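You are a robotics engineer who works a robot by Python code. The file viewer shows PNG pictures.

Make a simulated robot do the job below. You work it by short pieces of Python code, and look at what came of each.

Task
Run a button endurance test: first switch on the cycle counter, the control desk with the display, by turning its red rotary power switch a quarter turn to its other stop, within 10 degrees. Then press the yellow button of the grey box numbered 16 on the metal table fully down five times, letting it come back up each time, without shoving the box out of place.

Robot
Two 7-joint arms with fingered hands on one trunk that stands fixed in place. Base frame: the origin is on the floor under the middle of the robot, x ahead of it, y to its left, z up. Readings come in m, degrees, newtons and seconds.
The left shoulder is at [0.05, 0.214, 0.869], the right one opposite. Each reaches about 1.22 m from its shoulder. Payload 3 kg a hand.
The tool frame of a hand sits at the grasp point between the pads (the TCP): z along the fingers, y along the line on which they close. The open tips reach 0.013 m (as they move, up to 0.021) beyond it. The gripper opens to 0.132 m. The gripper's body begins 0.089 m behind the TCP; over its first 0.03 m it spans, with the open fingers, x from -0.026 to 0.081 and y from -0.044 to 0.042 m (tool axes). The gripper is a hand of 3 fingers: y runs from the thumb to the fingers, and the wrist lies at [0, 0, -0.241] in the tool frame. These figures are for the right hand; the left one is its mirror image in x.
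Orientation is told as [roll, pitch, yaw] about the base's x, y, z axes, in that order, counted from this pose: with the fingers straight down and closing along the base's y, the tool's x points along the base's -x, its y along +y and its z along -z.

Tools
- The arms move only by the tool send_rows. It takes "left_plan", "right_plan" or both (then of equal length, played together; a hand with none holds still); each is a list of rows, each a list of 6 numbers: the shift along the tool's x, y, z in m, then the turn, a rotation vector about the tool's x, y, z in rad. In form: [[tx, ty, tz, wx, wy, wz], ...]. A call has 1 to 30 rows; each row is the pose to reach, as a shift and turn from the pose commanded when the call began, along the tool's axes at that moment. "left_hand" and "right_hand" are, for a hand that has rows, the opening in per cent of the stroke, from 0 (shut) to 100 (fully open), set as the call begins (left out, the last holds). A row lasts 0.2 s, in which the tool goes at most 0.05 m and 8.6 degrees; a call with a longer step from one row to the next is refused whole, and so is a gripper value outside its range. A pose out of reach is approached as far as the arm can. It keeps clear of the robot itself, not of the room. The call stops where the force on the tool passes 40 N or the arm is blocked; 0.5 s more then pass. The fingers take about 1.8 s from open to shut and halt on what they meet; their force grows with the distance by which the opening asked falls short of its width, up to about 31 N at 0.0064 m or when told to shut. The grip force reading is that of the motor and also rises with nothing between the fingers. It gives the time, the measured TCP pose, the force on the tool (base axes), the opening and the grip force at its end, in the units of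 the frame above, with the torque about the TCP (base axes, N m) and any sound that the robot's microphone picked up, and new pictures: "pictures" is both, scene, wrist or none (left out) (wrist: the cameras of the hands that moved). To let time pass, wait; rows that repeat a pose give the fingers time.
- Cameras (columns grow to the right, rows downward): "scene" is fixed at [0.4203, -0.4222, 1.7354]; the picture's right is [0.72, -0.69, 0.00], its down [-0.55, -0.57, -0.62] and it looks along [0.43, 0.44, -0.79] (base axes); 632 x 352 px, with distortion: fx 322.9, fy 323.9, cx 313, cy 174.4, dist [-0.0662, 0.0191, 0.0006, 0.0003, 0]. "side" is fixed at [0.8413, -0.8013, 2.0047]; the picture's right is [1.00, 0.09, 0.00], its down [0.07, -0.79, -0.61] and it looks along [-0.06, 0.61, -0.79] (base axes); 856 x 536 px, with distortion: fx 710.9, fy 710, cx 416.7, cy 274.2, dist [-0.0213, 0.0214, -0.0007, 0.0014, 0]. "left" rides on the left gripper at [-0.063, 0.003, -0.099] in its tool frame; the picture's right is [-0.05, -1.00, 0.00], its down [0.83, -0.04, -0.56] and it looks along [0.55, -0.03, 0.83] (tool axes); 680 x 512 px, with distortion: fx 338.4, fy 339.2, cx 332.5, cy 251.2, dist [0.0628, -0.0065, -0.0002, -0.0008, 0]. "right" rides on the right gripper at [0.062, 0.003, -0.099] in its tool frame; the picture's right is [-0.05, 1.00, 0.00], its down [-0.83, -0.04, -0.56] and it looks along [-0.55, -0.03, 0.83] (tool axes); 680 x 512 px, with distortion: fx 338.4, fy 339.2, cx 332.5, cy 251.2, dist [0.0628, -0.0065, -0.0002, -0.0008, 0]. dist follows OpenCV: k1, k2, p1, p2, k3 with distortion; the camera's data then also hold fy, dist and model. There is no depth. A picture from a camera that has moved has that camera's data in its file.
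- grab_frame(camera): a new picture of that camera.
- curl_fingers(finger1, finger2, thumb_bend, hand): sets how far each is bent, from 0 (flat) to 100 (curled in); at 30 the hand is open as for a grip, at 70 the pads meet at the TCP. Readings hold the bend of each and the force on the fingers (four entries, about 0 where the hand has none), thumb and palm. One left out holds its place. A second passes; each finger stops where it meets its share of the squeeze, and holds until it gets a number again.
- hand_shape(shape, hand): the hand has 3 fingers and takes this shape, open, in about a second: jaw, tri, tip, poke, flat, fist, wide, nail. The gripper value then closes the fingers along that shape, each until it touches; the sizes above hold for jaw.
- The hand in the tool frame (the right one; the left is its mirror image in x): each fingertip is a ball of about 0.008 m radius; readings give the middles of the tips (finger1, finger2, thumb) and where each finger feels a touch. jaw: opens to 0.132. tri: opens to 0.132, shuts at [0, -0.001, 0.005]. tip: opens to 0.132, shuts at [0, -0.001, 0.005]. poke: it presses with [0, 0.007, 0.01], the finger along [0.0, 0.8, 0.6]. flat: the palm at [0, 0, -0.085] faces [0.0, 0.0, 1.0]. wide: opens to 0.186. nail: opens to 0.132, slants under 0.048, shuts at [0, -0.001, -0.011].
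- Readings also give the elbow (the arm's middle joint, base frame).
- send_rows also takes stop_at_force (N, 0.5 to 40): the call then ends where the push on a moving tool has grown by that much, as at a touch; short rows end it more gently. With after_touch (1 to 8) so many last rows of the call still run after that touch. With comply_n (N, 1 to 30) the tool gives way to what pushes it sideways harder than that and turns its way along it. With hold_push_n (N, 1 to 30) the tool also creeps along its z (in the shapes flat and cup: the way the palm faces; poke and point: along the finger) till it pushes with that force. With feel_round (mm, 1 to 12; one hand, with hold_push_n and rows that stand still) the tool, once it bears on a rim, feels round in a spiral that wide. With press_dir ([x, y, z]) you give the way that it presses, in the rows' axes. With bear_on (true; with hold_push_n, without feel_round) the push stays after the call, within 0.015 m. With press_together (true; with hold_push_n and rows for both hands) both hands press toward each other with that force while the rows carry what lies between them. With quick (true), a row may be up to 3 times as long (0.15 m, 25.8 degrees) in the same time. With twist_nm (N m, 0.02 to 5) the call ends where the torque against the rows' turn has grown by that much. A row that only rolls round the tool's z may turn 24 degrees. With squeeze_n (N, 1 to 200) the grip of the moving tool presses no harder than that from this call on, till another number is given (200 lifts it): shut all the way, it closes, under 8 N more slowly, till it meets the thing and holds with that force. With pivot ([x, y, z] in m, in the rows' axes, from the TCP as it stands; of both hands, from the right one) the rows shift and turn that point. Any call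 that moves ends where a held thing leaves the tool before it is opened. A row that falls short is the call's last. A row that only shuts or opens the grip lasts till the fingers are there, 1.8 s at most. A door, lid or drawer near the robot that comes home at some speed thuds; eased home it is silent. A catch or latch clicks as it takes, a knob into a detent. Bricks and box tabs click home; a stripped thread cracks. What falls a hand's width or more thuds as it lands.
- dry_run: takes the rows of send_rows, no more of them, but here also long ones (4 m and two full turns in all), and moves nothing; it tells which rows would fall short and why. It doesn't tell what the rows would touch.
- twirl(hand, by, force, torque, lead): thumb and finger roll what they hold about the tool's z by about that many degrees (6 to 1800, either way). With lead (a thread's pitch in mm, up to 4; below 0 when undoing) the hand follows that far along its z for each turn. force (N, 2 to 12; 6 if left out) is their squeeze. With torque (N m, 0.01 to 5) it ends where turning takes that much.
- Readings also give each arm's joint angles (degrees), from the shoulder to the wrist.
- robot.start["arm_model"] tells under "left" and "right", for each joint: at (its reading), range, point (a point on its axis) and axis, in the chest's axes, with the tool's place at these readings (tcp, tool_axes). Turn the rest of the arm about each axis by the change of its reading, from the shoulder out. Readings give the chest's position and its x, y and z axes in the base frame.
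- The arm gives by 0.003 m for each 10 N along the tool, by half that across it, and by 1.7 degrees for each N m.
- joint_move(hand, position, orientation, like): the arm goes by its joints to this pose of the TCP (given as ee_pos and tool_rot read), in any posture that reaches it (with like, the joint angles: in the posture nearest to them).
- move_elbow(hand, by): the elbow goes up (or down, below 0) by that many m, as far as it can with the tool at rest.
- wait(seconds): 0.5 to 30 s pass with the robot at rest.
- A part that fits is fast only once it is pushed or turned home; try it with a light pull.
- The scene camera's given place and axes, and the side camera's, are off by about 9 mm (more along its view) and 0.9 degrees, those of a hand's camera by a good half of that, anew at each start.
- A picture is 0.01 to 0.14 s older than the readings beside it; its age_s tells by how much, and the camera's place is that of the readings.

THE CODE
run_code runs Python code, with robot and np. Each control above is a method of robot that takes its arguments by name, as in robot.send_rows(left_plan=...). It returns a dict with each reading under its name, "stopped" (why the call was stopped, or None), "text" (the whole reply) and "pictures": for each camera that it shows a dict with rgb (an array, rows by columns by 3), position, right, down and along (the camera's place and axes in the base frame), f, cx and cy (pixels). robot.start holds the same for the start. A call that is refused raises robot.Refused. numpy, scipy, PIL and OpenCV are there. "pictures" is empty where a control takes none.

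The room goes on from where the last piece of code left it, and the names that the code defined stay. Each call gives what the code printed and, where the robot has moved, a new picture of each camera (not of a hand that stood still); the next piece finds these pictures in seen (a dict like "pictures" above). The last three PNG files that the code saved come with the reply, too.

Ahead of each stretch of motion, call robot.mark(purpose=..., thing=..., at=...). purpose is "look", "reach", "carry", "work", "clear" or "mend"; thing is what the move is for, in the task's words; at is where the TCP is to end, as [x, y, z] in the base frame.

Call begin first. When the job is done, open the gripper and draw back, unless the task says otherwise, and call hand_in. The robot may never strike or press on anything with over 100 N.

Request:
begin()

```text
The code runs in /workdir/runs/start0.
clock: 0.0
left_ee_pos: [0.5726, 0.2634, 1.1077]
left_tool_rot: [0.1, 0.0, 0.1]
left_contact_force: [0.4, -0.7, 0.0]
left_moment: [0.0, -0.01, 0.0]
left_gripper_width: 0.1322
left_finger_force: 0.1
left_shape: jaw
left_bend: [30.0, 30.0, 30.0]
left_finger forces: [0.0, 0.1, 0.0, 0.1, 0.1, 0.0]
left_fingertips: [[-0.0121, 0.0737, 0.0051], [0.0122, 0.0737, 0.0053], [0.0, -0.0744, 0.0044]]
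left_joint angles: [6.9, 6.5, -1.0, 17.3, 1.9, 30.5, 83.8]
left_elbow: [0.3297, 0.2392, 1.4469]
right_ee_pos: [0.5781, -0.2505, 1.1275]
right_tool_rot: [0.0, 0.0, 0.0]
right_contact_force: [-0.5, 0.7, -0.2]
right_moment: [-0.02, -0.02, 0.02]
right_gripper_width: 0.1318
right_finger_force: 0.1
right_shape: jaw
right_bend: [30.0, 30.0, 30.0]
right_finger forces: [0.0, 0.1, 0.0, 0.0, 0.0, 0.0]
right_fingertips: [[0.0127, 0.0742, 0.0043], [-0.0118, 0.0742, 0.0044], [-0.0002, -0.0749, 0.0044]]
right_joint angles: [6.2, 6.8, -1.4, 15.9, 2.6, 32.0, -94.9]
right_elbow: [0.3306, -0.2292, 1.4504]
chest position: [0.0008, -0.0007, 0.9535]
chest axes: [[1.0, 0.0, 0.0], [0.0, 1.0, 0.0], [0.0, 0.0, 1.0]]
at 0 s; pictures: scene, right, left, side
```

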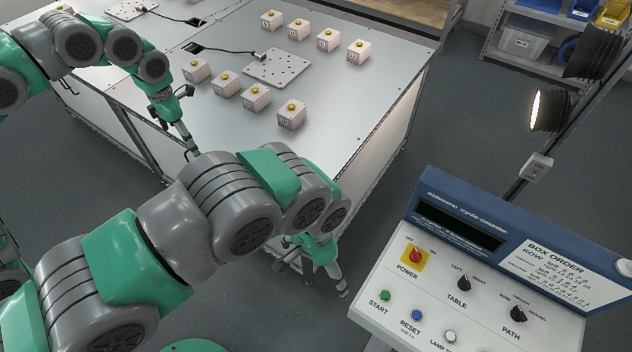

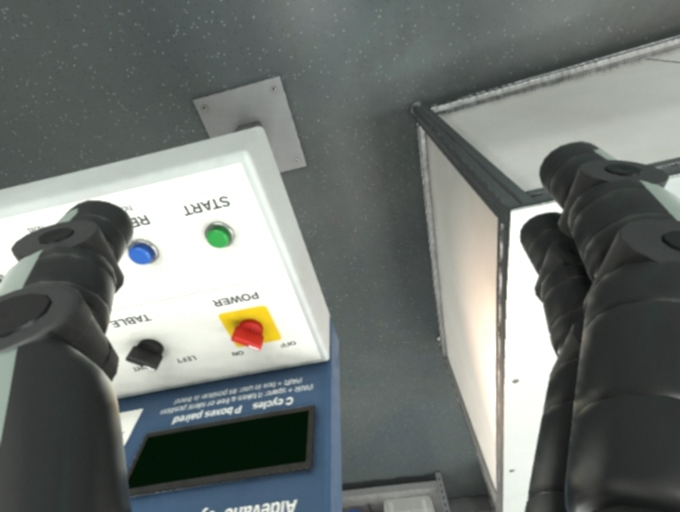

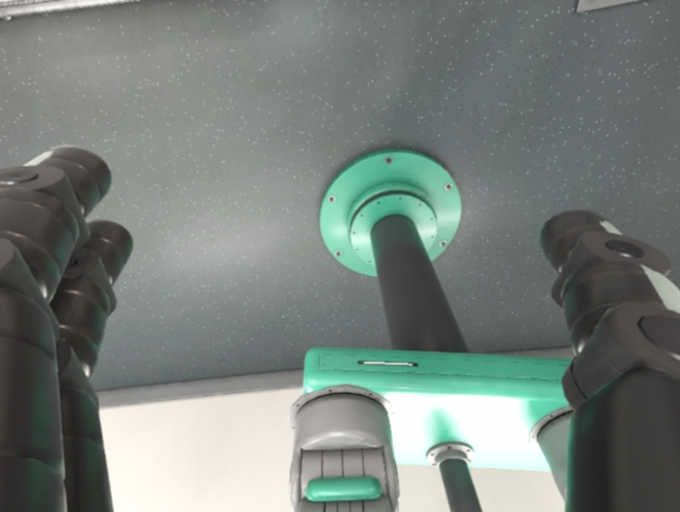

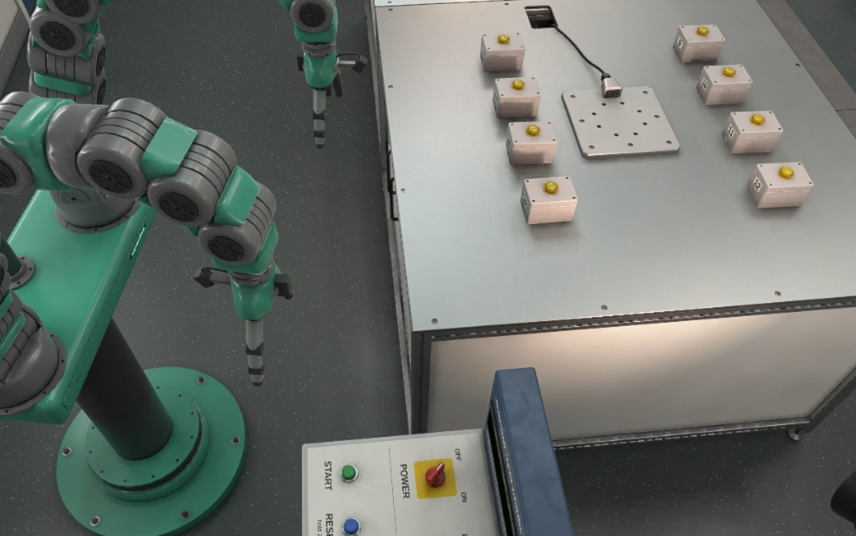

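```python
import cv2, json
from PIL import Image
S=robot.start
print(S.keys())
for k,v in S['pictures'].items():
    print(k,{a:(b if a!='rgb' else b.shape) for a,b in v.items()})
print(S['arm_model'])
def crop(p,box,s,name):
    im=Image.fromarray(p['rgb'] if isinstance(p,dict) else p).crop(box)
    im=im.resize((im.width*s,im.height*s),Image.BICUBIC); im.save(name)
P=S['pictures']
crop(P['scene'],(170,0,390,140),6,'a.png')
crop(P['side'],(460,10,830,240),4,'b.png')
crop(P['side'],(300,420,520,536),6,'c.png')
```

```text
dict_keys(['stopped', 'text', 'clock', 'left_ee_pos', 'left_tool_rot', 'left_contact_force', 'left_moment', 'left_gripper_width', 'left_finger_force', 'left_shape', 'left_bend', 'left_finger forces', 'left_fingertips', 'left_joint angles', 'left_elbow', 'right_ee_pos', 'right_tool_rot', 'right_contact_force', 'right_moment', 'right_gripper_width', 'right_finger_force', 'right_shape', 'right_bend', 'right_finger forces', 'right_fingertips', 'right_joint angles', 'right_elbow', 'chest position', 'chest axes', 'pictures', 'arm_model'])
scene {'position': array([ 0.4203, -0.4222,  1.7354]), 'right': array([ 0.7217, -0.6922,  0.    ]), 'down': array([-0.5458, -0.5691, -0.6151]), 'along': array([ 0.4257,  0.4439, -0.7885]), 'f': 322.9, 'cx': 313.0, 'cy': 174.4, 'fy': 323.9, 'dist': array([-0.0662,  0.0191,  0.0006,  0.0003,  0.    ]), 'model': 'radial', 'age_s': 0.096, 'rgb': (352, 632, 3)}
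right {'position': array([ 0.5159, -0.2472,  1.2244]), 'right': array([ 0.0528,  0.9986, -0.0011]), 'down': array([ 0.8296, -0.0433,  0.5567]), 'along': array([ 0.5558, -0.0302, -0.8307]), 'f': 338.4, 'cx': 332.5, 'cy': 251.2, 'fy': 339.2, 'dist': array([ 0.0628, -0.0065, -0.0002, -0.0008,  0.    ]), 'model': 'radial', 'age_s': 0.098, 'rgb': (512, 680, 3)}
left {'position': array([0.6357, 0.2667, 1.2073]), 'right': array([ 5.150e-02, -9.987e-01, -1.000e-04]), 'down': array([-0.8303, -0.0429,  0.5557]), 'along': array([-0.5549, -0.0285, -0.8314]), 'f': 338.4, 'cx': 332.5, 'cy': 251.2, 'fy': 339.2, 'dist': array([ 0.0628, -0.0065, -0.0002, -0.0008,  0.    ]), 'model': 'radial', 'age_s': 0.081, 'rgb': (512, 680, 3)}
side {'position': array([ 0.8413, -0.8013,  2.0047]), 'right': array([0.9958, 0.0921, 0.    ]), 'down': array([ 0.0727, -0.7858, -0.6142]), 'along': array([-0.0566,  0.6116, -0.7891]), 'f': 710.9, 'cx': 416.7, 'cy': 274.2, 'fy': 710.0, 'dist': array([-0.0213,  0.0214, -0.0007,  0.0014,  0.    ]), 'model': 'radial', 'age_s': 0.098, 'rgb': (536, 856, 3)}
{'left': {'at': [6.9, 6.45, -1.02, 17.27, 1.92, 30.51, 83.83], 'range': [[-141.0, 141.0], [-24.0, 37.0], [-36.0, 36.0], [-17.0, 37.0], [-164.0, 164.0], [-39.0, 39.0], [-172.0, 172.0]], 'point': [[0.05, 0.2137, -0.085], [0.0753, 0.2168, 0.1491], [0.1253, 0.2215, 0.2921], [0.3281, 0.2368, 0.4932], [0.4034, 0.2449, 0.4952], [0.5726, 0.2632, 0.395], [0.5726, 0.2632, 0.335]], 'axis': [[0.0, 0.0, 1.0], [-0.3603, 2.9783, 0.0], [-1.8732, -0.2266, 0.6631], [-0.4331, 3.9742, 0.1347], [-0.9939, -0.1074, -0.0266], [-0.3224, 2.9826, 0.0004], [0.0, -0.0001, 1.0]], 'slides': [False, False, False, False, False, False, False], 'tcp': [0.5726, 0.2633, 0.1537], 'tool_axes': [[-1.0, 0.0001, 0.0], [0.0001, 1.0, 0.0001], [0.0, 0.0001,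 -1.0]]}, 'right': {'at': [6.15, 6.78, -1.36, 15.9, 2.56, 32.01, -94.93], 'range': [[-141.0, 141.0], [-24.0, 37.0], [-36.0, 36.0], [-17.0, 37.0], [-164.0, 164.0], [-39.0, 39.0], [-172.0, 172.0]], 'point': [[0.05, -0.2138, -0.085], [0.0765, -0.2166, 0.1489], [0.1291, -0.2205, 0.2909], [0.3304, -0.2296, 0.4976], [0.4054, -0.2361, 0.5056], [0.5781, -0.251, 0.415], [0.5781, -0.251, 0.355]], 'axis': [[0.0, 0.0, -1.0], [0.3214, 2.9827, 0.0], [1.8646, -0.2009, -0.695], [0.3626, 3.9796, -0.1778], [0.9908, -0.0856, 0.1049], [0.2582, 2.9889, 0.0001], [0.0, 0.0, -1.0]], 'slides': [False, False, False, False, False, False, False], 'tcp': [0.5781, -0.251, 0.1736], 'tool_axes': [[-1.0, 0.0001, 0.0], [0.0001, 1.0, 0.0], [0.0, 0.0, -1.0]]}}
at 0 s; pictures: a.png, b.png, c.png
```

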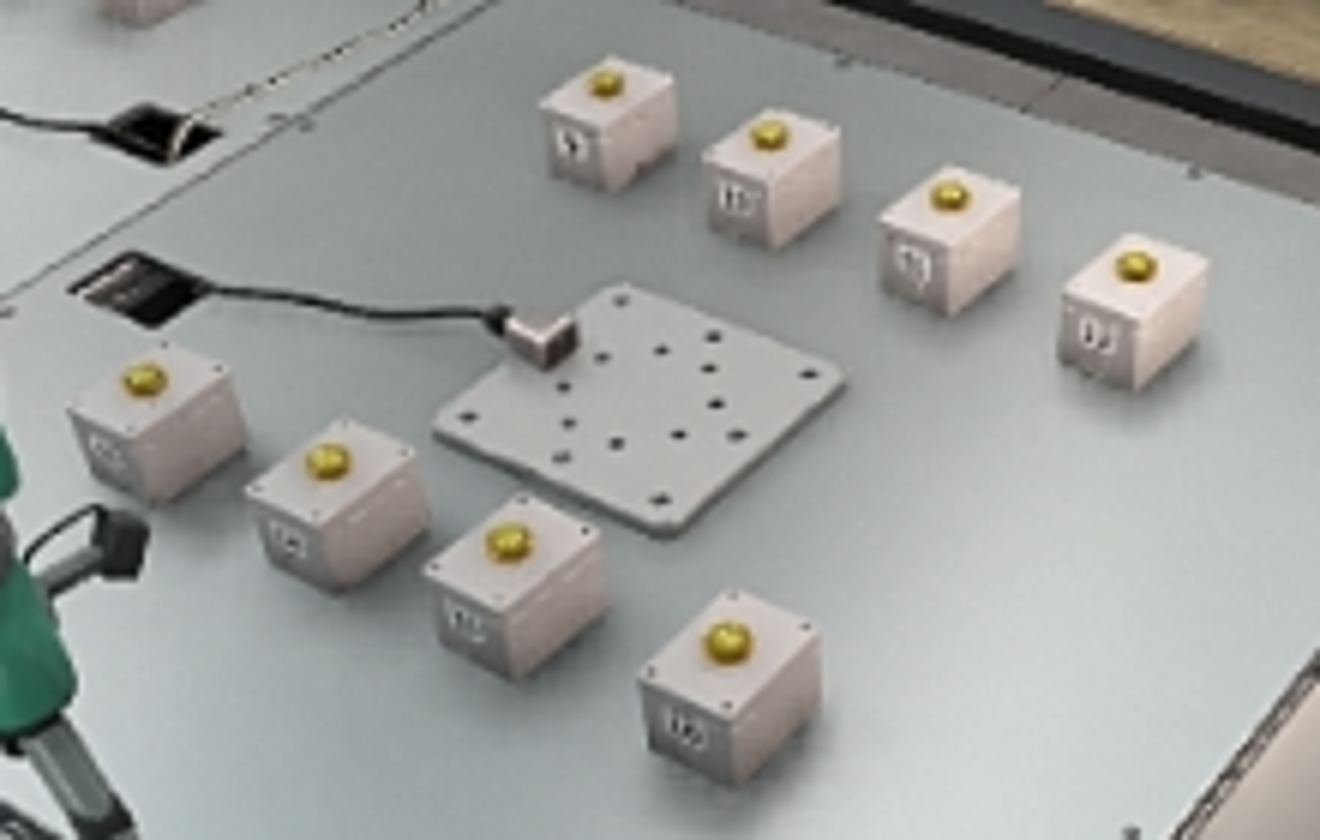

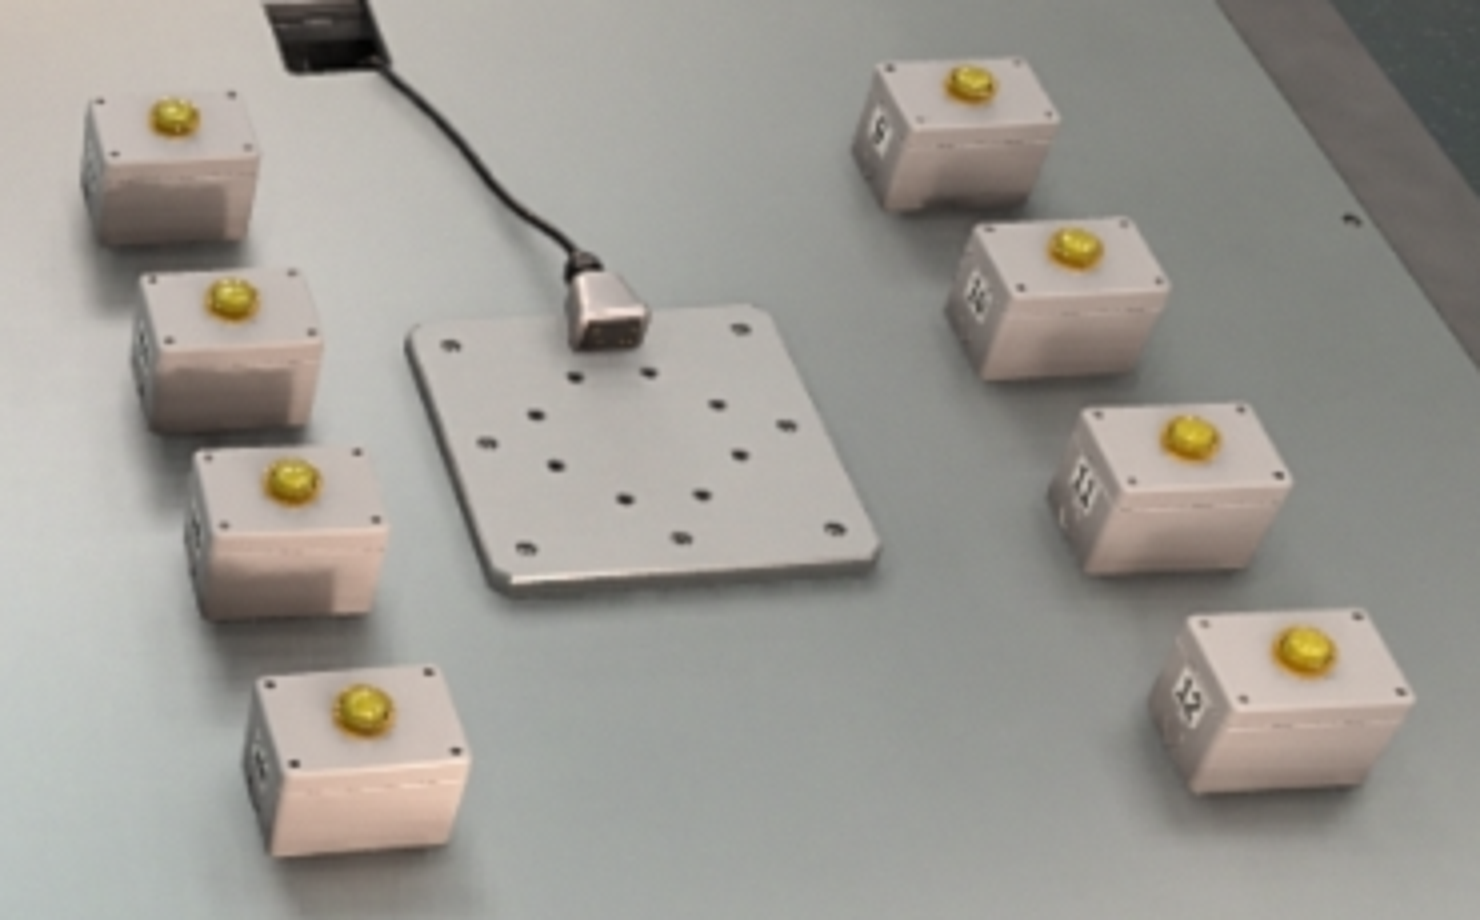

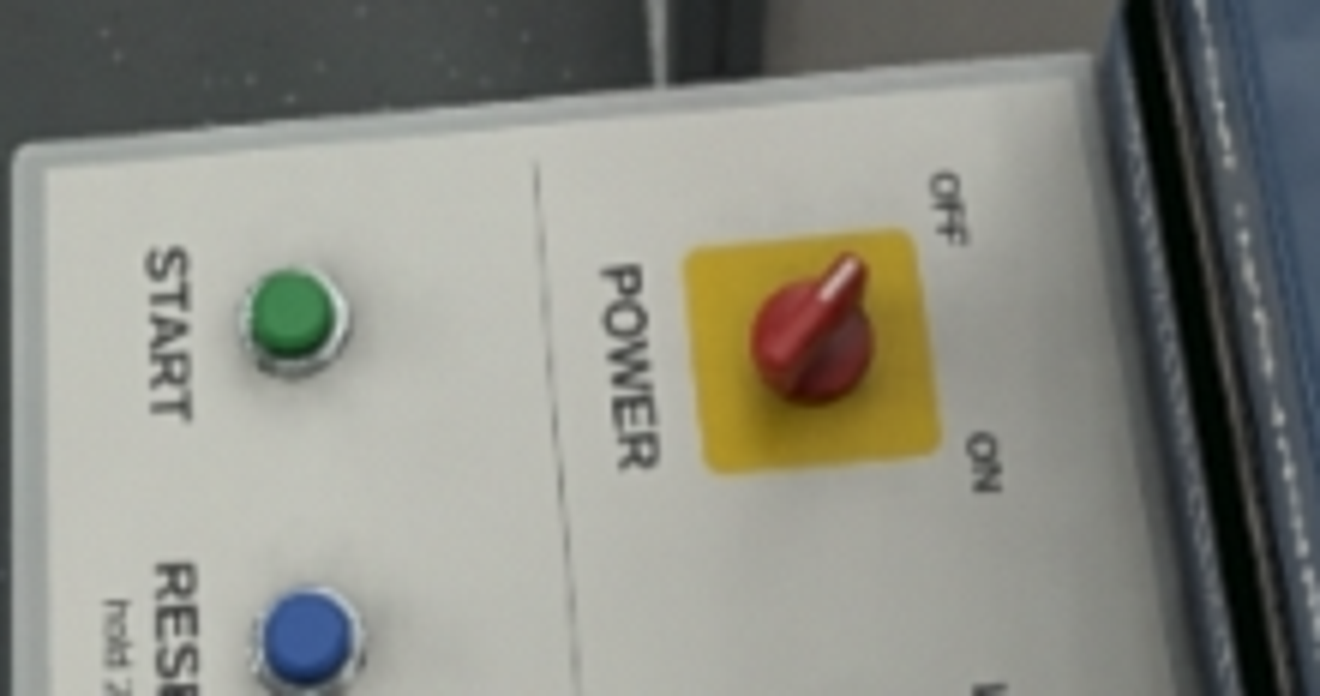

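```python
crop(P['scene'],(340,200,540,352),7,'a.png')
crop(P['right'],(110,120,350,400),5,'b.png')
crop(P['scene'],(265,90,320,140),20,'c.png')
```

```text
at 0 s; pictures: a.png, b.png, c.png
```

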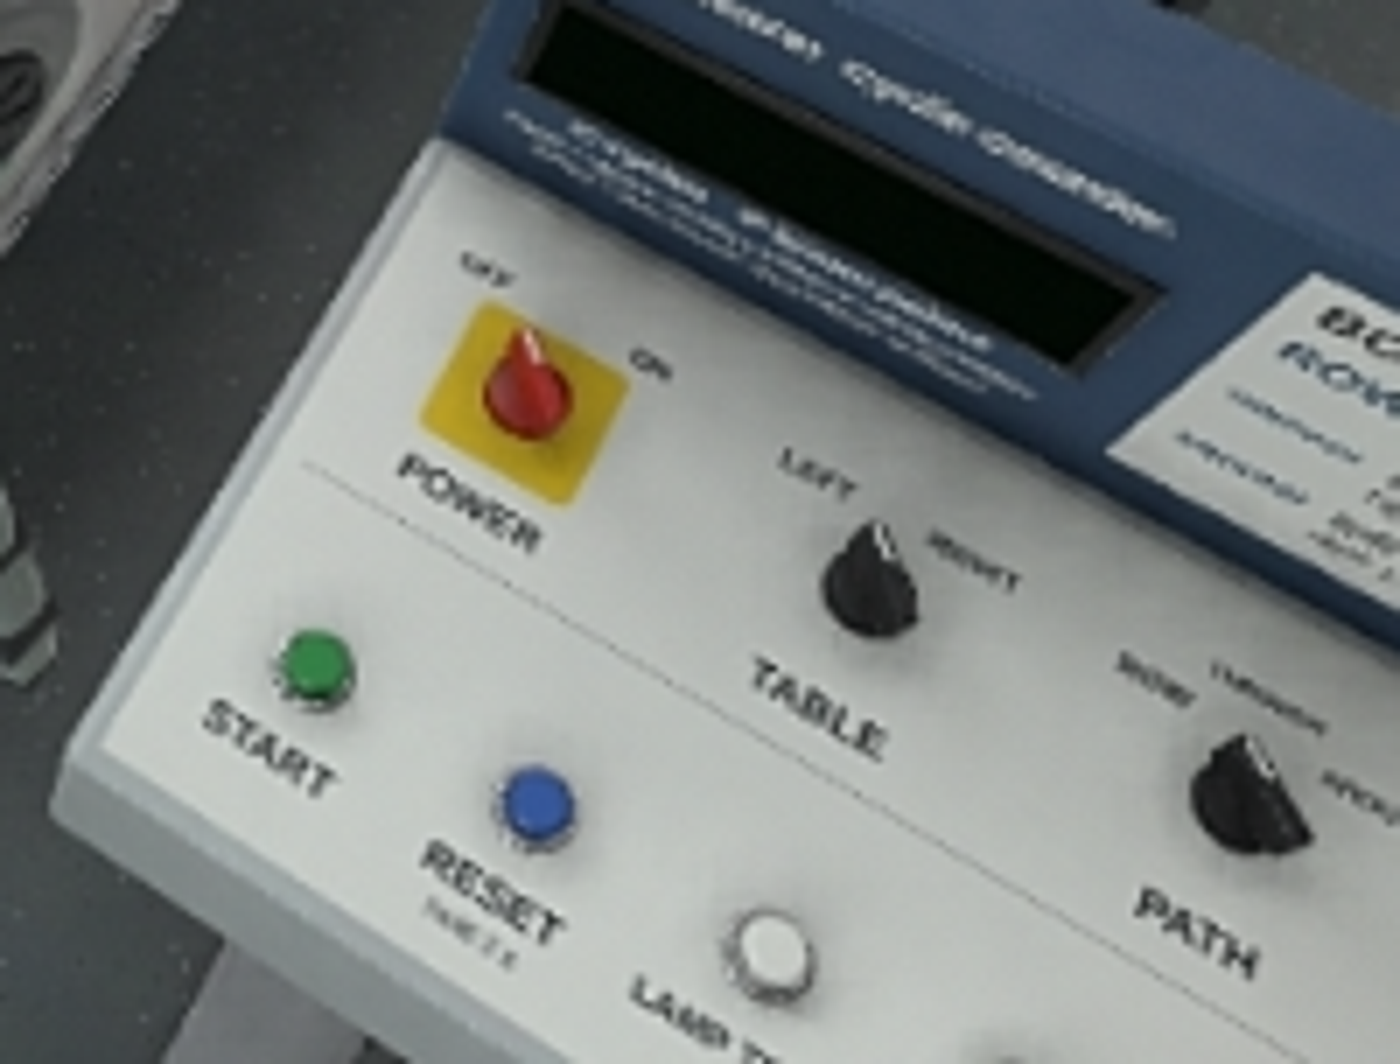

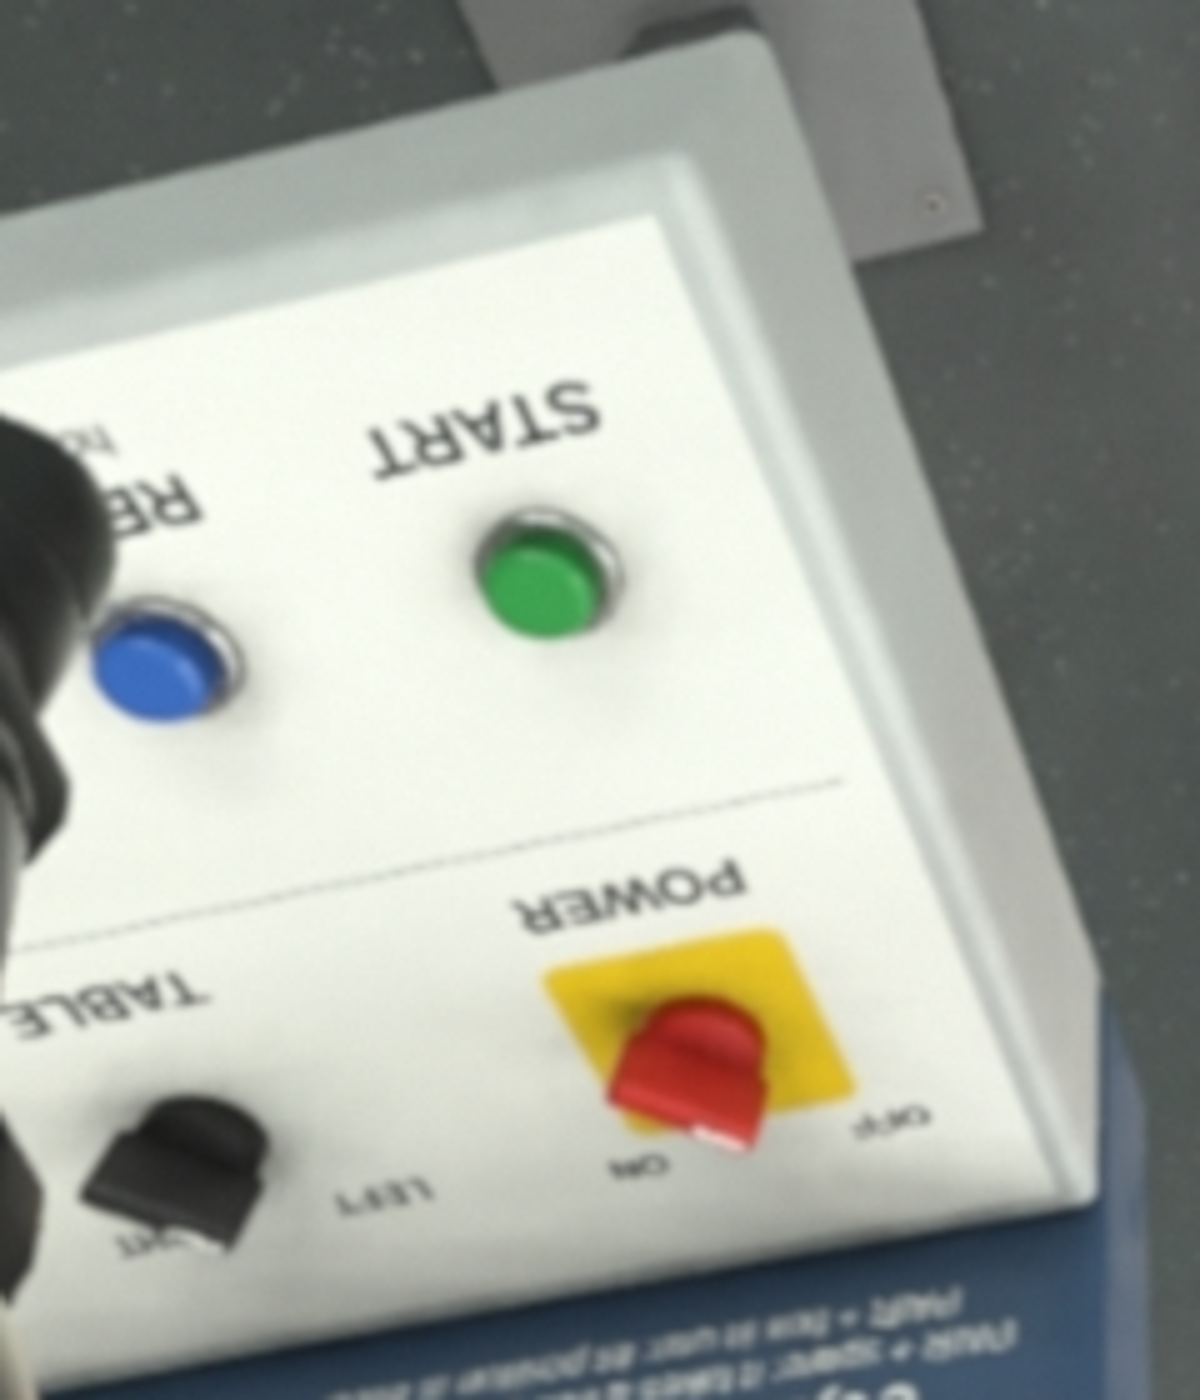

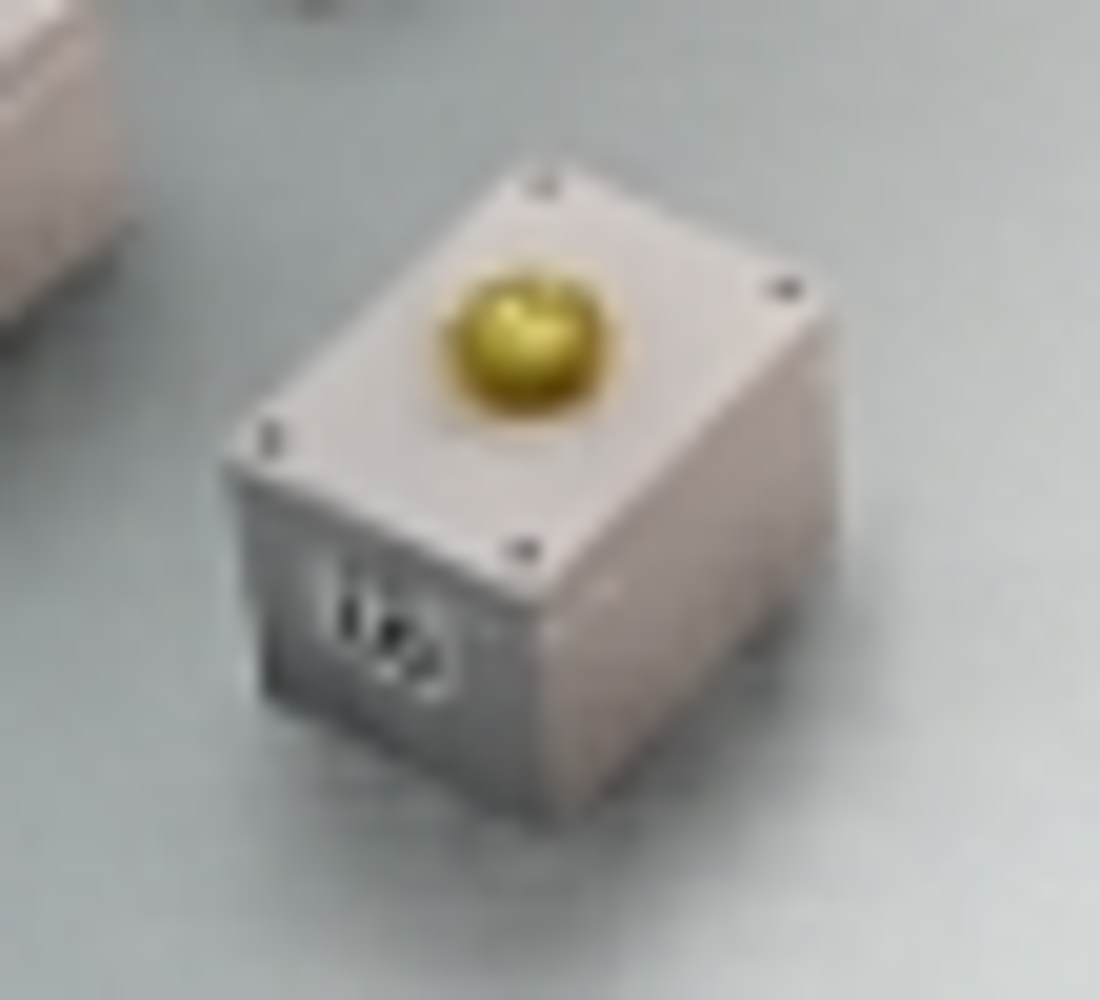

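```python
from scipy.spatial.transform import Rotation as Rot
from scipy.optimize import least_squares
np.set_printoptions(precision=4,suppress=True)
def camR(p): return np.array([p['right'],p['down'],p['along']],float)
def K(p): return np.array([[p['f'],0,p['cx']],[0,p['fy'],p['cy']],[0,0,1.]])
def ray(p,uv):
    n=cv2.undistortPoints(np.array([[uv]],float),K(p),np.array(p['dist'],float))[0,0]
    d=camR(p).T@np.array([n[0],n[1],1]); return np.array(p['position'],float),d/np.linalg.norm(d)
def proj(p,X,d=None):
    R=camR(p); c=np.array(p['position'],float)
    X=np.atleast_2d(X)
    if d is None: Y=(X-c)@R.T
    else: Y=Rot.from_rotvec(d[3:]).apply((X-c)@R.T)+d[:3]
    return cv2.projectPoints(Y.astype(float),np.zeros(3),np.zeros(3),K(p),np.array(p['dist'],float))[0][:,0]
def tri(obs):
    A=np.zeros((3,3));b=np.zeros(3);rs=[]
    for p,uv in obs:
        o,d=ray(p,uv);M=np.eye(3)-np.outer(d,d);A+=M;b+=M@o;rs.append((o,M))
    X=np.linalg.solve(A,b);return X,[round(float(np.linalg.norm(M@(X-o))),4) for o,M in rs]
def c2p(o,s): return lambda x,y:(o[0]+x/s-.5,o[1]+y/s-.5)
sd=c2p((300,420),6); sc=c2p((340,200),7); rt=c2p((110,120),5)
sb=c2p((460,10),4); sa=c2p((170,0),6); s20=c2p((265,90),20)
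pts={'P':dict(side=sd(682,250),scene=sc(415,418),right=rt(780,926)),
'OFF':dict(side=sd(912,226),scene=sc(487,295),right=rt(860,1095)),
'ON':dict(side=sd(945,450),scene=sc(635,378),right=rt(635,1138)),
'R':dict(side=sd(708,478),scene=sc(568,512),right=rt(540,972)),
'corner':dict(side=sd(47,170),scene=sc(102,748),right=rt(655,214)),
'line':dict(side=sd(535,160),scene=sc(303,463),right=rt(845,780)),
'green':dict(side=sd(292,310),scene=sc(318,662),right=rt(540,595)),
'blue':dict(side=sd(307,634),scene=sc(538,800),right=rt(153,680)),
'tip':dict(side=sd(852,258),scene=sc(527,330),right=rt(750,1148)),
'back':dict(side=sd(1092,52),scene=sc(440,138),right=rt(1095,1200)),
'b16':dict(side=sb(364,706),scene=s20(527,338)),
's1':dict(side=sb(269,685),scene=s20(268,440)),
's2':dict(side=sb(429,672),scene=s20(541,185)),
's3':dict(side=sb(456,751),scene=s20(787,288)),
's4':dict(side=sb(294,764),scene=s20(523,549)),
'b15':dict(side=sb(292,480),scene=sa(509,541)),
'b13':dict(side=sb(174,115),scene=sa(144,379)),
'b12':dict(side=sb(1305,648),scene=sa(1136,265)),
'b9':dict(side=sb(970,82),scene=sa(604,82)),
'pl1':dict(side=sb(526,548),scene=sa(659,498)),
'pl2':dict(side=sb(835,529),scene=sa(808,374)),
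'pl3':dict(side=sb(451,345),scene=sa(468,416)),
}
X0={}
for k,o in pts.items():
    X0[k],e=tri([(P[c],uv) for c,uv in o.items()]);print(k,X0[k],e)
names=list(pts);cams=['side','scene','right']
def res(v):
    D={c:v[6*i:6*i+6] for i,c in enumerate(cams)};r=[]
    for c in cams:
        f=.55 if c=='right' else 1
        r+=list(D[c][:3]/(0.006*f))+list(D[c][3:]/np.radians(0.55*f))
    for j,k in enumerate(names):
        X=v[18+3*j:21+3*j]
        for c,uv in pts[k].items(): r+=list((proj(P[c],X,D[c])[0]-uv)/0.5)
    return np.array(r)
sol=least_squares(res,np.r_[np.zeros(18),np.concatenate([X0[k] for k in names])])
print(sol.cost,sol.x[:18].reshape(3,6))
XB={k:sol.x[18+3*j:21+3*j] for j,k in enumerate(names)}
for k in names:print(k,XB[k])
A=np.array([XB[k] for k in ['P','OFF','ON','R','corner','line']]);n=np.linalg.svd(A-A.mean(0))[2][2];n*=np.sign(n[2]);print('n',n)
C=np.mean([XB[k] for k in ['P','OFF','ON','R']],0);print(C,(XB['tip']-C)@n)
```

```text
P [ 0.8008 -0.3394  0.9296] [0.0091, 0.0212, 0.0128]
OFF [ 0.8615 -0.3279  0.9289] [0.0087, 0.0213, 0.0134]
ON [ 0.8735 -0.3884  0.9295] [0.0086, 0.0214, 0.0136]
R [ 0.8131 -0.4004  0.9283] [0.0087, 0.0205, 0.0125]
corner [ 0.6269 -0.3347  0.9343] [0.0073, 0.019, 0.0133]
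line [ 0.7581 -0.3187  0.929 ] [0.0078, 0.0196, 0.0125]
green [ 0.7002 -0.3702  0.9402] [0.0079, 0.02, 0.0129]
blue [ 0.7168 -0.4525  0.9397] [0.0086, 0.0207, 0.013]
tip [ 0.8463 -0.3497  0.9561] [0.0089, 0.02, 0.012]
back [ 0.9082 -0.2709  0.9254] [0.0093, 0.0199, 0.0116]
b16 [1.0314 0.333  0.9064] [0.0104, 0.0104]
s1 [0.9806 0.3512 0.8999] [0.0105, 0.0105]
s2 [1.0692 0.3718 0.899 ] [0.0113, 0.0113]
s3 [1.0818 0.3125 0.8998] [0.0123, 0.0123]
s4 [0.994  0.2917 0.9012] [0.0112, 0.0112]
b15 [0.9928 0.515  0.9072] [0.0101, 0.0101]
b13 [0.9164 0.8706 0.908 ] [0.0074, 0.0074]
b12 [1.556  0.4365 0.91  ] [0.0192, 0.0192]
b9 [1.4513 0.9736 0.9101] [0.017, 0.017]
pl1 [1.1412 0.5375 0.8512] [0.0135, 0.0135]
pl2 [1.3305 0.5778 0.8497] [0.0159, 0.0159]
pl3 [1.1031 0.7244 0.8519] [0.0116, 0.0116]
12.800278751493538 [[ 0.0023  0.0006 -0.0026  0.0009 -0.0016  0.0059]
 [ 0.0025 -0.0036  0.007   0.0214  0.009  -0.0149]
 [-0.0006 -0.002  -0.002   0.003  -0.002   0.0011]]
P [ 0.7945 -0.341   0.9225]
OFF [ 0.8546 -0.3293  0.9223]
ON [ 0.867  -0.39    0.9226]
R [ 0.8071 -0.4019  0.9211]
corner [ 0.6212 -0.3357  0.9213]
line [ 0.7521 -0.3198  0.9216]
green [ 0.6945 -0.3719  0.9313]
blue [ 0.7111 -0.4551  0.9311]
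tip [ 0.8397 -0.3509  0.95  ]
back [ 0.901 -0.272  0.92 ]
b16 [1.0351 0.3641 0.8616]
s1 [0.9829 0.384  0.8537]
s2 [1.0743 0.4041 0.8533]
s3 [1.0872 0.3422 0.8539]
s4 [0.9967 0.3218 0.8552]
b15 [0.9956 0.5536 0.8615]
b13 [0.9162 0.9218 0.8636]
b12 [1.5779 0.4691 0.8598]
b9 [1.4689 1.0238 0.8615]
pl1 [1.1494 0.5776 0.8001]
pl2 [1.3453 0.6181 0.7975]
pl3 [1.11   0.772  0.8015]
n [-0.006  -0.0087  0.9999]
[ 0.8308 -0.3656  0.9221] 0.02773001203592026
at 0 s; pictures: none, as the robot has not moved
```

```python
DC={c:sol.x[6*i:6*i+6] for i,c in enumerate(cams)}
def corrected(p,d):
    q=dict(p);Rd=Rot.from_rotvec(d[3:]).as_matrix();R=Rd@camR(p)
    q['right'],q['down'],q['along']=R;q['position']=np.array(p['position'])-R.T@d[:3];return q
PC={c:corrected(P[c],DC[c]) for c in cams}
print('housing top front',tri([(PC['side'],(497,371)),(PC['scene'],(420,180))]))
print('housing top back',tri([(PC['side'],(534,368)),(PC['scene'],(429,165))]))
print('table corner',tri([(PC['side'],(413,333)),(PC['right'],(503,212))]))
R0=np.diag([-1.,1,-1])
def Rrpy(rpy): return Rot.from_euler('xyz',rpy,degrees=True).as_matrix()@R0
def rpyR(R): return Rot.from_matrix(R@R0.T).as_euler('xyz',degrees=True)
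def pose(r,h): return np.array(r[h+'_ee_pos'],float),Rrpy(r[h+'_tool_rot'])
def rows(p0,Rr,poses):
    return [[float(a) for a in np.r_[Rr.T@(p-p0),Rot.from_matrix(Rr.T@R).as_rotvec()]] for p,R in poses]
cmd={h:pose(S,h) for h in ('left','right')}
p0,Rr=cmd['right']
pl=[(np.array([.831,-.366,1.02]),Rrpy([0,0,56])),(np.array([.831,-.366,.945]),Rrpy([0,0,56])),(np.array([.831,-.366,.945]),Rrpy([0,0,10])),(np.array([.831,-.366,.945]),Rrpy([0,0,-36])),(np.array([.831,-.366,1.05]),Rrpy([0,0,-36]))]
r=robot.dry_run(right_plan=rows(p0,Rr,pl));print(r['text'])
crop(P['side'],(180,160,330,400),5,'a.png')
crop(P['side'],(280,0,400,160),6,'b.png')
```

```text
housing top front (array([ 0.9081, -0.2724,  1.106 ]), [0.0018, 0.0018])
housing top back (array([ 0.9615, -0.2625,  1.1073]), [0.0014, 0.0014])
table corner (array([ 0.7607, -0.0115,  0.7844]), [0.0024, 0.0024])
right hand would fall short: row 1, 2, 3, 4, 5 (row 1: joint 6 at its end (1 is at the shoulder); short by 0.074 m and 14.0 degrees; no clear posture reaches the last pose from here; it does with the tool turned by [2.0, -15.0, 0.0] degrees about the base axes)
right fingertips at the last pose, as now bent (base frame): [[0.865, -0.3, 1.045], [0.884, -0.314, 1.045], [0.787, -0.427, 1.046]]
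at 0 s; pictures: scene, side, a.png, b.png
```

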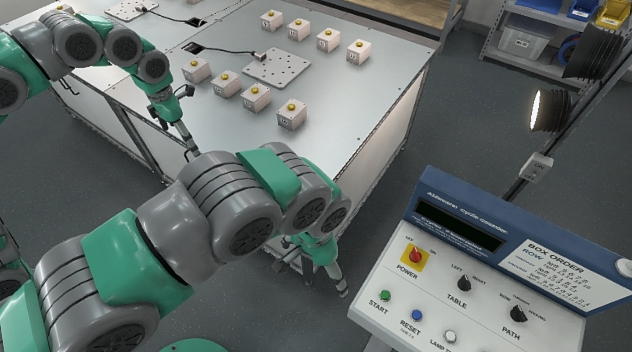

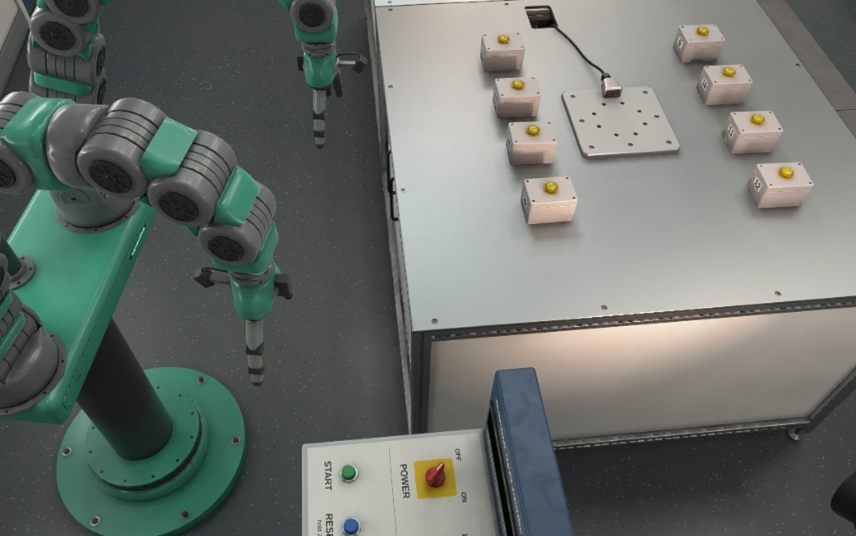

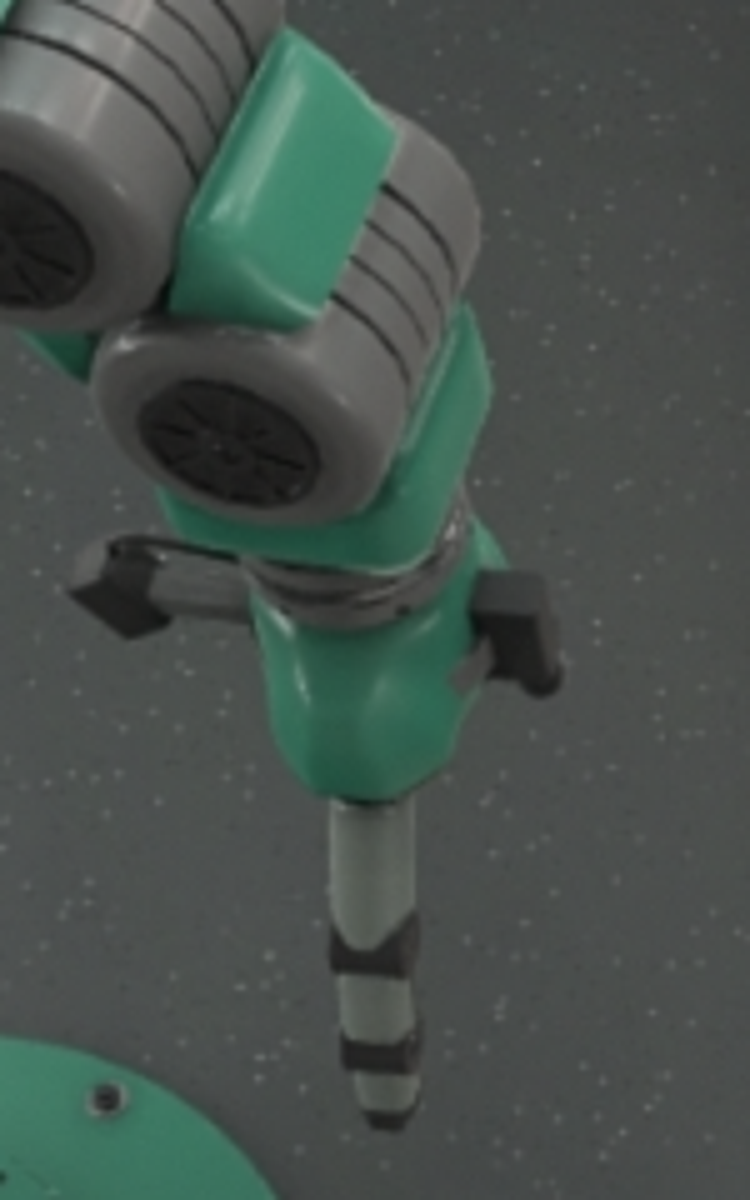

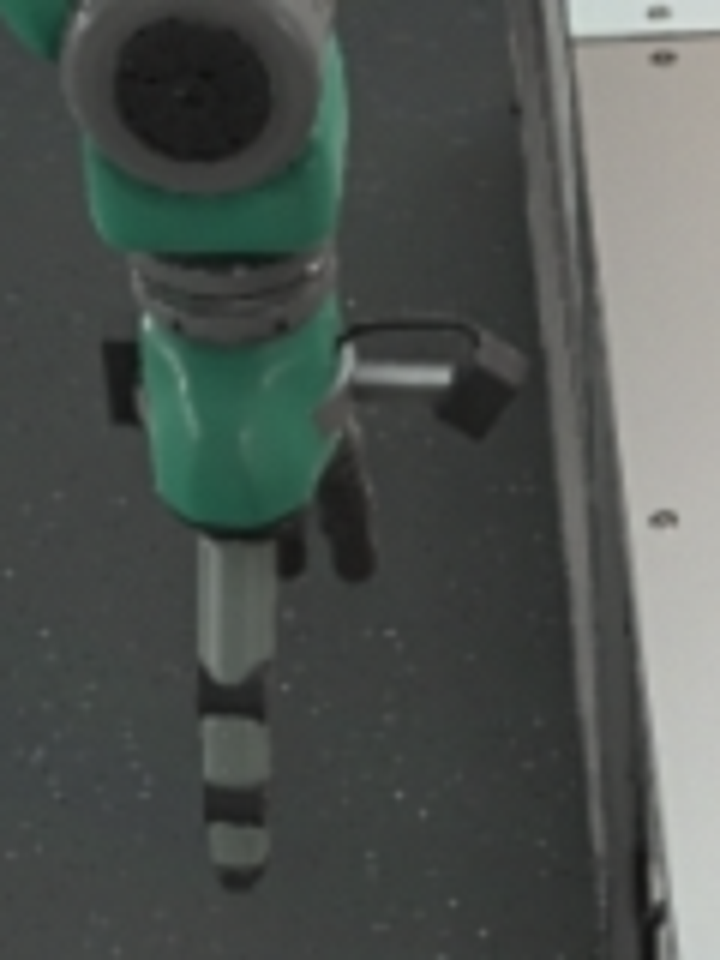

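```python
AM=S['arm_model'];chest=np.array([0,0,0.954])
def fk(h,q,full=False):
    m=AM[h];R=np.eye(3);t=np.zeros(3);js=[]
    for i in range(7):
        a=np.array(m['axis'][i]);pt=np.array(m['point'][i]);js.append(R@pt+t+chest)
        Ri=Rot.from_rotvec(a*np.radians(q[i]-m['at'][i])).as_matrix()
        t=t+R@(pt-Ri@pt);R=R@Ri
    out=(R@np.array(m['tcp'])+t+chest,R@np.array(m['tool_axes']).T)
    return out+(np.array(js),) if full else out
def ik(h,p,R,q0=None):
    m=AM[h];lo,hi=np.array(m['range']).T;q0=np.array(m['at'] if q0 is None else q0)
    def f(q):
        a,B=fk(h,q);return np.r_[(a-p)*1000,np.degrees(Rot.from_matrix(B@R.T).as_rotvec())*3,(q-q0)*0.002]
    s=least_squares(f,np.clip(q0,lo+.6,hi-.6),bounds=(lo+.5,hi-.5));return s.x,np.linalg.norm(s.fun[:3]),np.linalg.norm(s.fun[3:6])/3
def lean(tilt,az,yaw):
    a=np.radians(az);ax=np.array([np.sin(a),-np.cos(a),0]) # fingers lean toward azimuth az
    return Rot.from_rotvec(ax*np.radians(tilt)).as_matrix()@Rrpy([0,0,yaw])
print(lean(20,0,0)[:,2])
for z in (.945,1.0,1.05):
  for t in (0,5,10,15,20,25):
    q,e,er=ik('right',np.array([.831,-.366,z]),lean(t,-11,10));print(z,t,q.round(0),round(e,1),round(er,1))
for z in (.86,.92):
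  for t in (20,30,40,45,53,60):
    q,e,er=ik('left',np.array([1.035,.364,z]),lean(t,9,9));print('L',z,t,q.round(0),round(e,1),round(er,1))
```

```text
[ 0.342   0.     -0.9397]
0.945 0 [  12.   23.   -0.   -2.    0.   36. -111.] 27.1 12.6
0.945 5 [  12.   23.   -0.   -2.    0.   35. -111.] 20.0 9.3
0.945 10 [  12.   23.   -0.   -2.    0.   35. -111.] 12.9 6.0
0.945 15 [  12.   23.   -0.   -2.    0.   34. -111.] 5.9 2.7
0.945 20 [  13.   21.   -1.    1.    1.   31. -111.] 0.0 0.0
0.945 25 [  13.   19.   -1.    6.    1.   25. -111.] 0.0 0.0
1.0 0 [  12.   21.   -0.   -2.    0.   37. -111.] 29.7 13.9
1.0 5 [  12.   21.   -0.   -2.    0.   36. -111.] 22.6 10.5
1.0 10 [  12.   21.   -0.   -2.    0.   36. -111.] 15.6 7.2
1.0 15 [  12.   21.   -0.   -2.    0.   35. -111.] 8.5 3.9
1.0 20 [  12.   21.   -0.   -2.    0.   35. -111.] 1.4 0.6
1.0 25 [  13.   18.   -1.    4.    1.   28. -111.] 0.0 0.0
1.05 0 [  12.   20.   -0.   -2.    0.   38. -111.] 33.3 15.6
1.05 5 [  12.   20.   -0.   -2.    0.   37. -111.] 26.2 12.2
1.05 10 [  12.   20.   -0.   -2.    0.   37. -111.] 19.1 8.9
1.05 15 [  12.   20.   -0.   -2.    0.   36. -111.] 12.1 5.6
1.05 20 [  12.   20.   -0.   -2.    0.   35. -111.] 5.0 2.3
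1.05 25 [  13.   18.   -1.    2.    1.   31. -111.] 0.0 0.0
L 0.86 20 [ 9. 26. -0. -2. -0. 20. 90.] 103.0 28.2
L 0.86 30 [ 9. 27. -0. -2. -0. 18. 90.] 93.5 22.3
L 0.86 40 [ 9. 27. -0. -2. -0. 16. 90.] 84.7 16.8
L 0.86 45 [ 9. 27. -0. -2. -0. 15. 90.] 80.8 14.1
L 0.86 53 [ 9. 28. -0. -2. -0. 13. 90.] 75.2 10.2
L 0.86 60 [ 9. 28. -0. -2. -0. 12. 91.] 71.3 6.9
L 0.92 20 [ 9. 25. -0. -2. -0. 21. 90.] 97.3 28.9
L 0.92 30 [ 9. 25. -0. -2. -0. 19. 90.] 87.0 22.9
L 0.92 40 [ 9. 26. -0. -2. -0. 17. 90.] 77.3 17.4
L 0.92 45 [ 9. 26. -0. -2. -0. 16. 90.] 72.7 14.7
L 0.92 53 [ 9. 26. -0. -2. -0. 15. 90.] 66.0 10.8
L 0.92 60 [ 9. 27. -0. -2. -0. 13. 91.] 61.1 7.6
at 0 s; pictures: none, as the robot has not moved
```

```python
def dry(h,poses):
    p0,Rr=cmd[h]
    r=robot.dry_run(**{h+'_plan':rows(p0,Rr,poses)});return r
for z in (.945,1.02):
  for t in (0,5,10,15,20):
    r=dry('right',[(np.array([.831,-.366,z]),lean(t,-11,10))]);print(z,t,r['text'].split('\n')[0])
for z in (.86,.92):
  for t in (20,30,40,50,60,70,80):
    r=dry('left',[(np.array([1.035,.364,z]),lean(t,9,9))]);print('L',z,t,r['text'].split('\n')[0])
print({k:v for k,v in r.items() if k!='pictures'})
```

```text
0.945 0 right hand would fall short: row 1 (row 1: joint 6 at its end (1 is at the shoulder); short by 0.031 m and 1.0 degrees; no clear posture reaches the last pose from here; it does with the tool turned by [-15.0, -3.0, 0.0] degrees about the base axes)
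0.945 5 every row is in reach
0.945 10 every row is in reach
0.945 15 every row is in reach
0.945 20 every row is in reach
1.02 0 right hand would fall short: row 1 (row 1: joint 6 at its end (1 is at the shoulder); short by 0.076 m and 3.0 degrees; no clear posture reaches the last pose from here; it does with the tool turned by [3.0, -15.0, 0.0] degrees about the base axes)
1.02 5 right hand would fall short: row 1 (row 1: joint 6 at its end (1 is at the shoulder); short by 0.03 m and 1.0 degrees; no clear posture reaches the last pose from here; it does with the tool turned by [-15.0, -3.0, -1.0] degrees about the base axes)
1.02 10 every row is in reach
1.02 15 every row is in reach
1.02 20 every row is in reach
L 0.86 20 left hand would fall short: row 1 (row 1: the arm can't take that pose from this posture; short by 0.159 m and 7.0 degrees; no clear posture reaches the last pose from here; it does with the tool turned by [5.0, -30.0, 0.0] degrees about the base axes)
L 0.86 30 left hand would fall short: row 1 (row 1: the arm can't take that pose from this posture; short by 0.085 m and 5.0 degrees; no clear posture reaches the last pose from here; it does with the tool turned by [2.0, -15.0, 0.0] degrees about the base axes)
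L 0.86 40 every row is in reach
L 0.86 50 every row is in reach
L 0.86 60 every row is in reach
L 0.86 70 every row is in reach
L 0.86 80 every row is in reach
L 0.92 20 left hand would fall short: row 1 (row 1: the arm can't take that pose from this posture; short by 0.174 m and 7.0 degrees; no clear posture reaches the last pose from here; it does with the tool turned by [5.0, -30.0, 0.0] degrees about the base axes)
L 0.92 30 left hand would fall short: row 1 (row 1: the arm can't take that pose from this posture; short by 0.103 m and 7.0 degrees; no clear posture reaches the last pose from here; it does with the tool turned by [2.0, -15.0, 0.0] degrees about the base axes)
L 0.92 40 left hand would fall short: row 1 (row 1: the arm can't take that pose from this posture; short by 0.019 m and 1.0 degrees; no clear posture reaches the last pose from here; it does with the tool turned by [10.0, -9.0, 7.0] degrees about the base axes)
L 0.92 50 every row is in reach
L 0.92 60 every row is in reach
L 0.92 70 every row is in reach
L 0.92 80 every row is in reach
{'stopped': None, 'text': 'every row is in reach\nleft fingertips at the last pose, as now bent (base frame): [[1.031, 0.437, 0.93], [1.027, 0.436, 0.907], [1.051, 0.289, 0.919]]', 'every row is in reach': '', 'left fingertips at the last pose, as now bent (base frame)': [[1.031, 0.437, 0.93], [1.027, 0.436, 0.907], [1.051, 0.289, 0.919]]}
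at 0 s; pictures: scene, side
```

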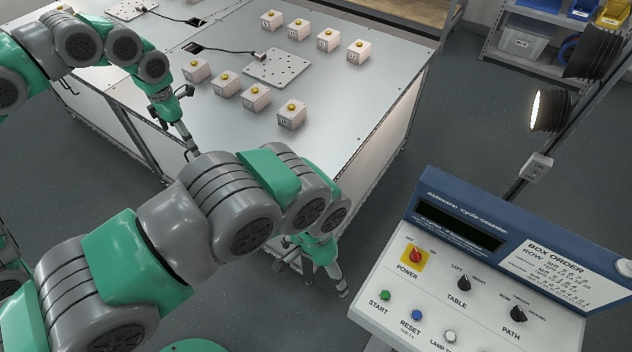

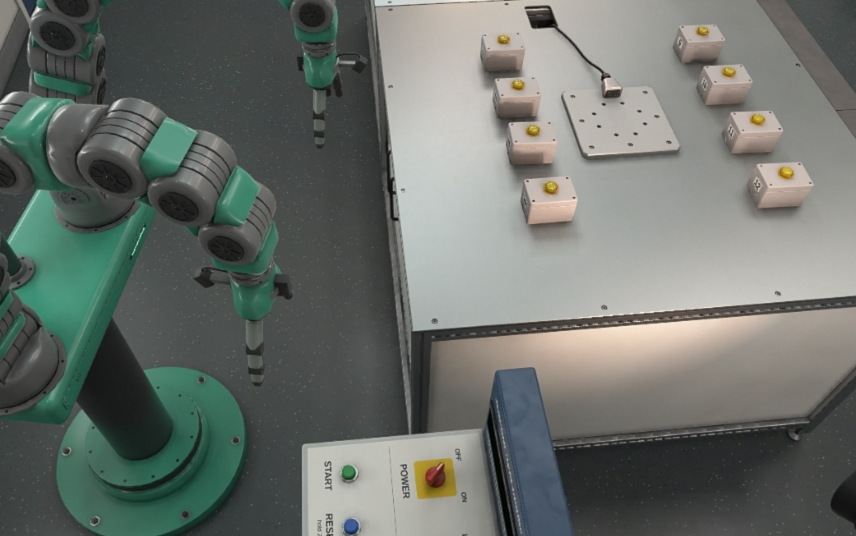

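```python
from scipy.spatial.transform import Slerp
def ease(n):
    t=np.arange(1,n+1)/n; return 0.5*t+0.5*(0.5-0.5*np.cos(np.pi*t))
def line(a,b,n,e=ease):
    sl=Slerp([0,1],Rot.from_matrix([a[1],b[1]]))
    return [(a[0]+(b[0]-a[0])*s,sl(min(s,1)).as_matrix()) for s in e(n)]
def Rz(d): return Rot.from_euler('z',d,degrees=True).as_matrix()
Cs=np.array([.831,-.366,.947])
for t,az in ((12,40),(14,45),(15,45),(16,50)):
    Rg=lean(t,az,56.3)
    pre=(Cs-0.05*Rg[:,2],Rg)
    pl=line(cmd['right'],pre,11)+[(Cs,Rg)]+[(Cs,Rz(-a)@Rg) for a in range(10,101,10)]
    Re=Rz(-90)@Rg
    pl+=[(Cs-0.06*Re[:,2],Re)]
    p0,Rr=cmd['right']
    print(t,az,robot.dry_run(right_plan=rows(p0,Rr,pl))['text'])
```

```text
12 40 every row is in reach
right fingertips at the last pose, as now bent (base frame): [[0.855, -0.29, 0.994], [0.875, -0.303, 0.999], [0.782, -0.42, 1.006]]
14 45 every row is in reach
right fingertips at the last pose, as now bent (base frame): [[0.853, -0.289, 0.994], [0.873, -0.302, 1.0], [0.779, -0.419, 1.005]]
15 45 every row is in reach
right fingertips at the last pose, as now bent (base frame): [[0.853, -0.289, 0.993], [0.872, -0.302, 0.999], [0.779, -0.418, 1.005]]
16 50 every row is in reach
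right fingertips at the last pose, as now bent (base frame): [[0.851, -0.289, 0.994], [0.87, -0.302, 1.001], [0.777, -0.419, 1.003]]
at 0 s; pictures: scene, side
```

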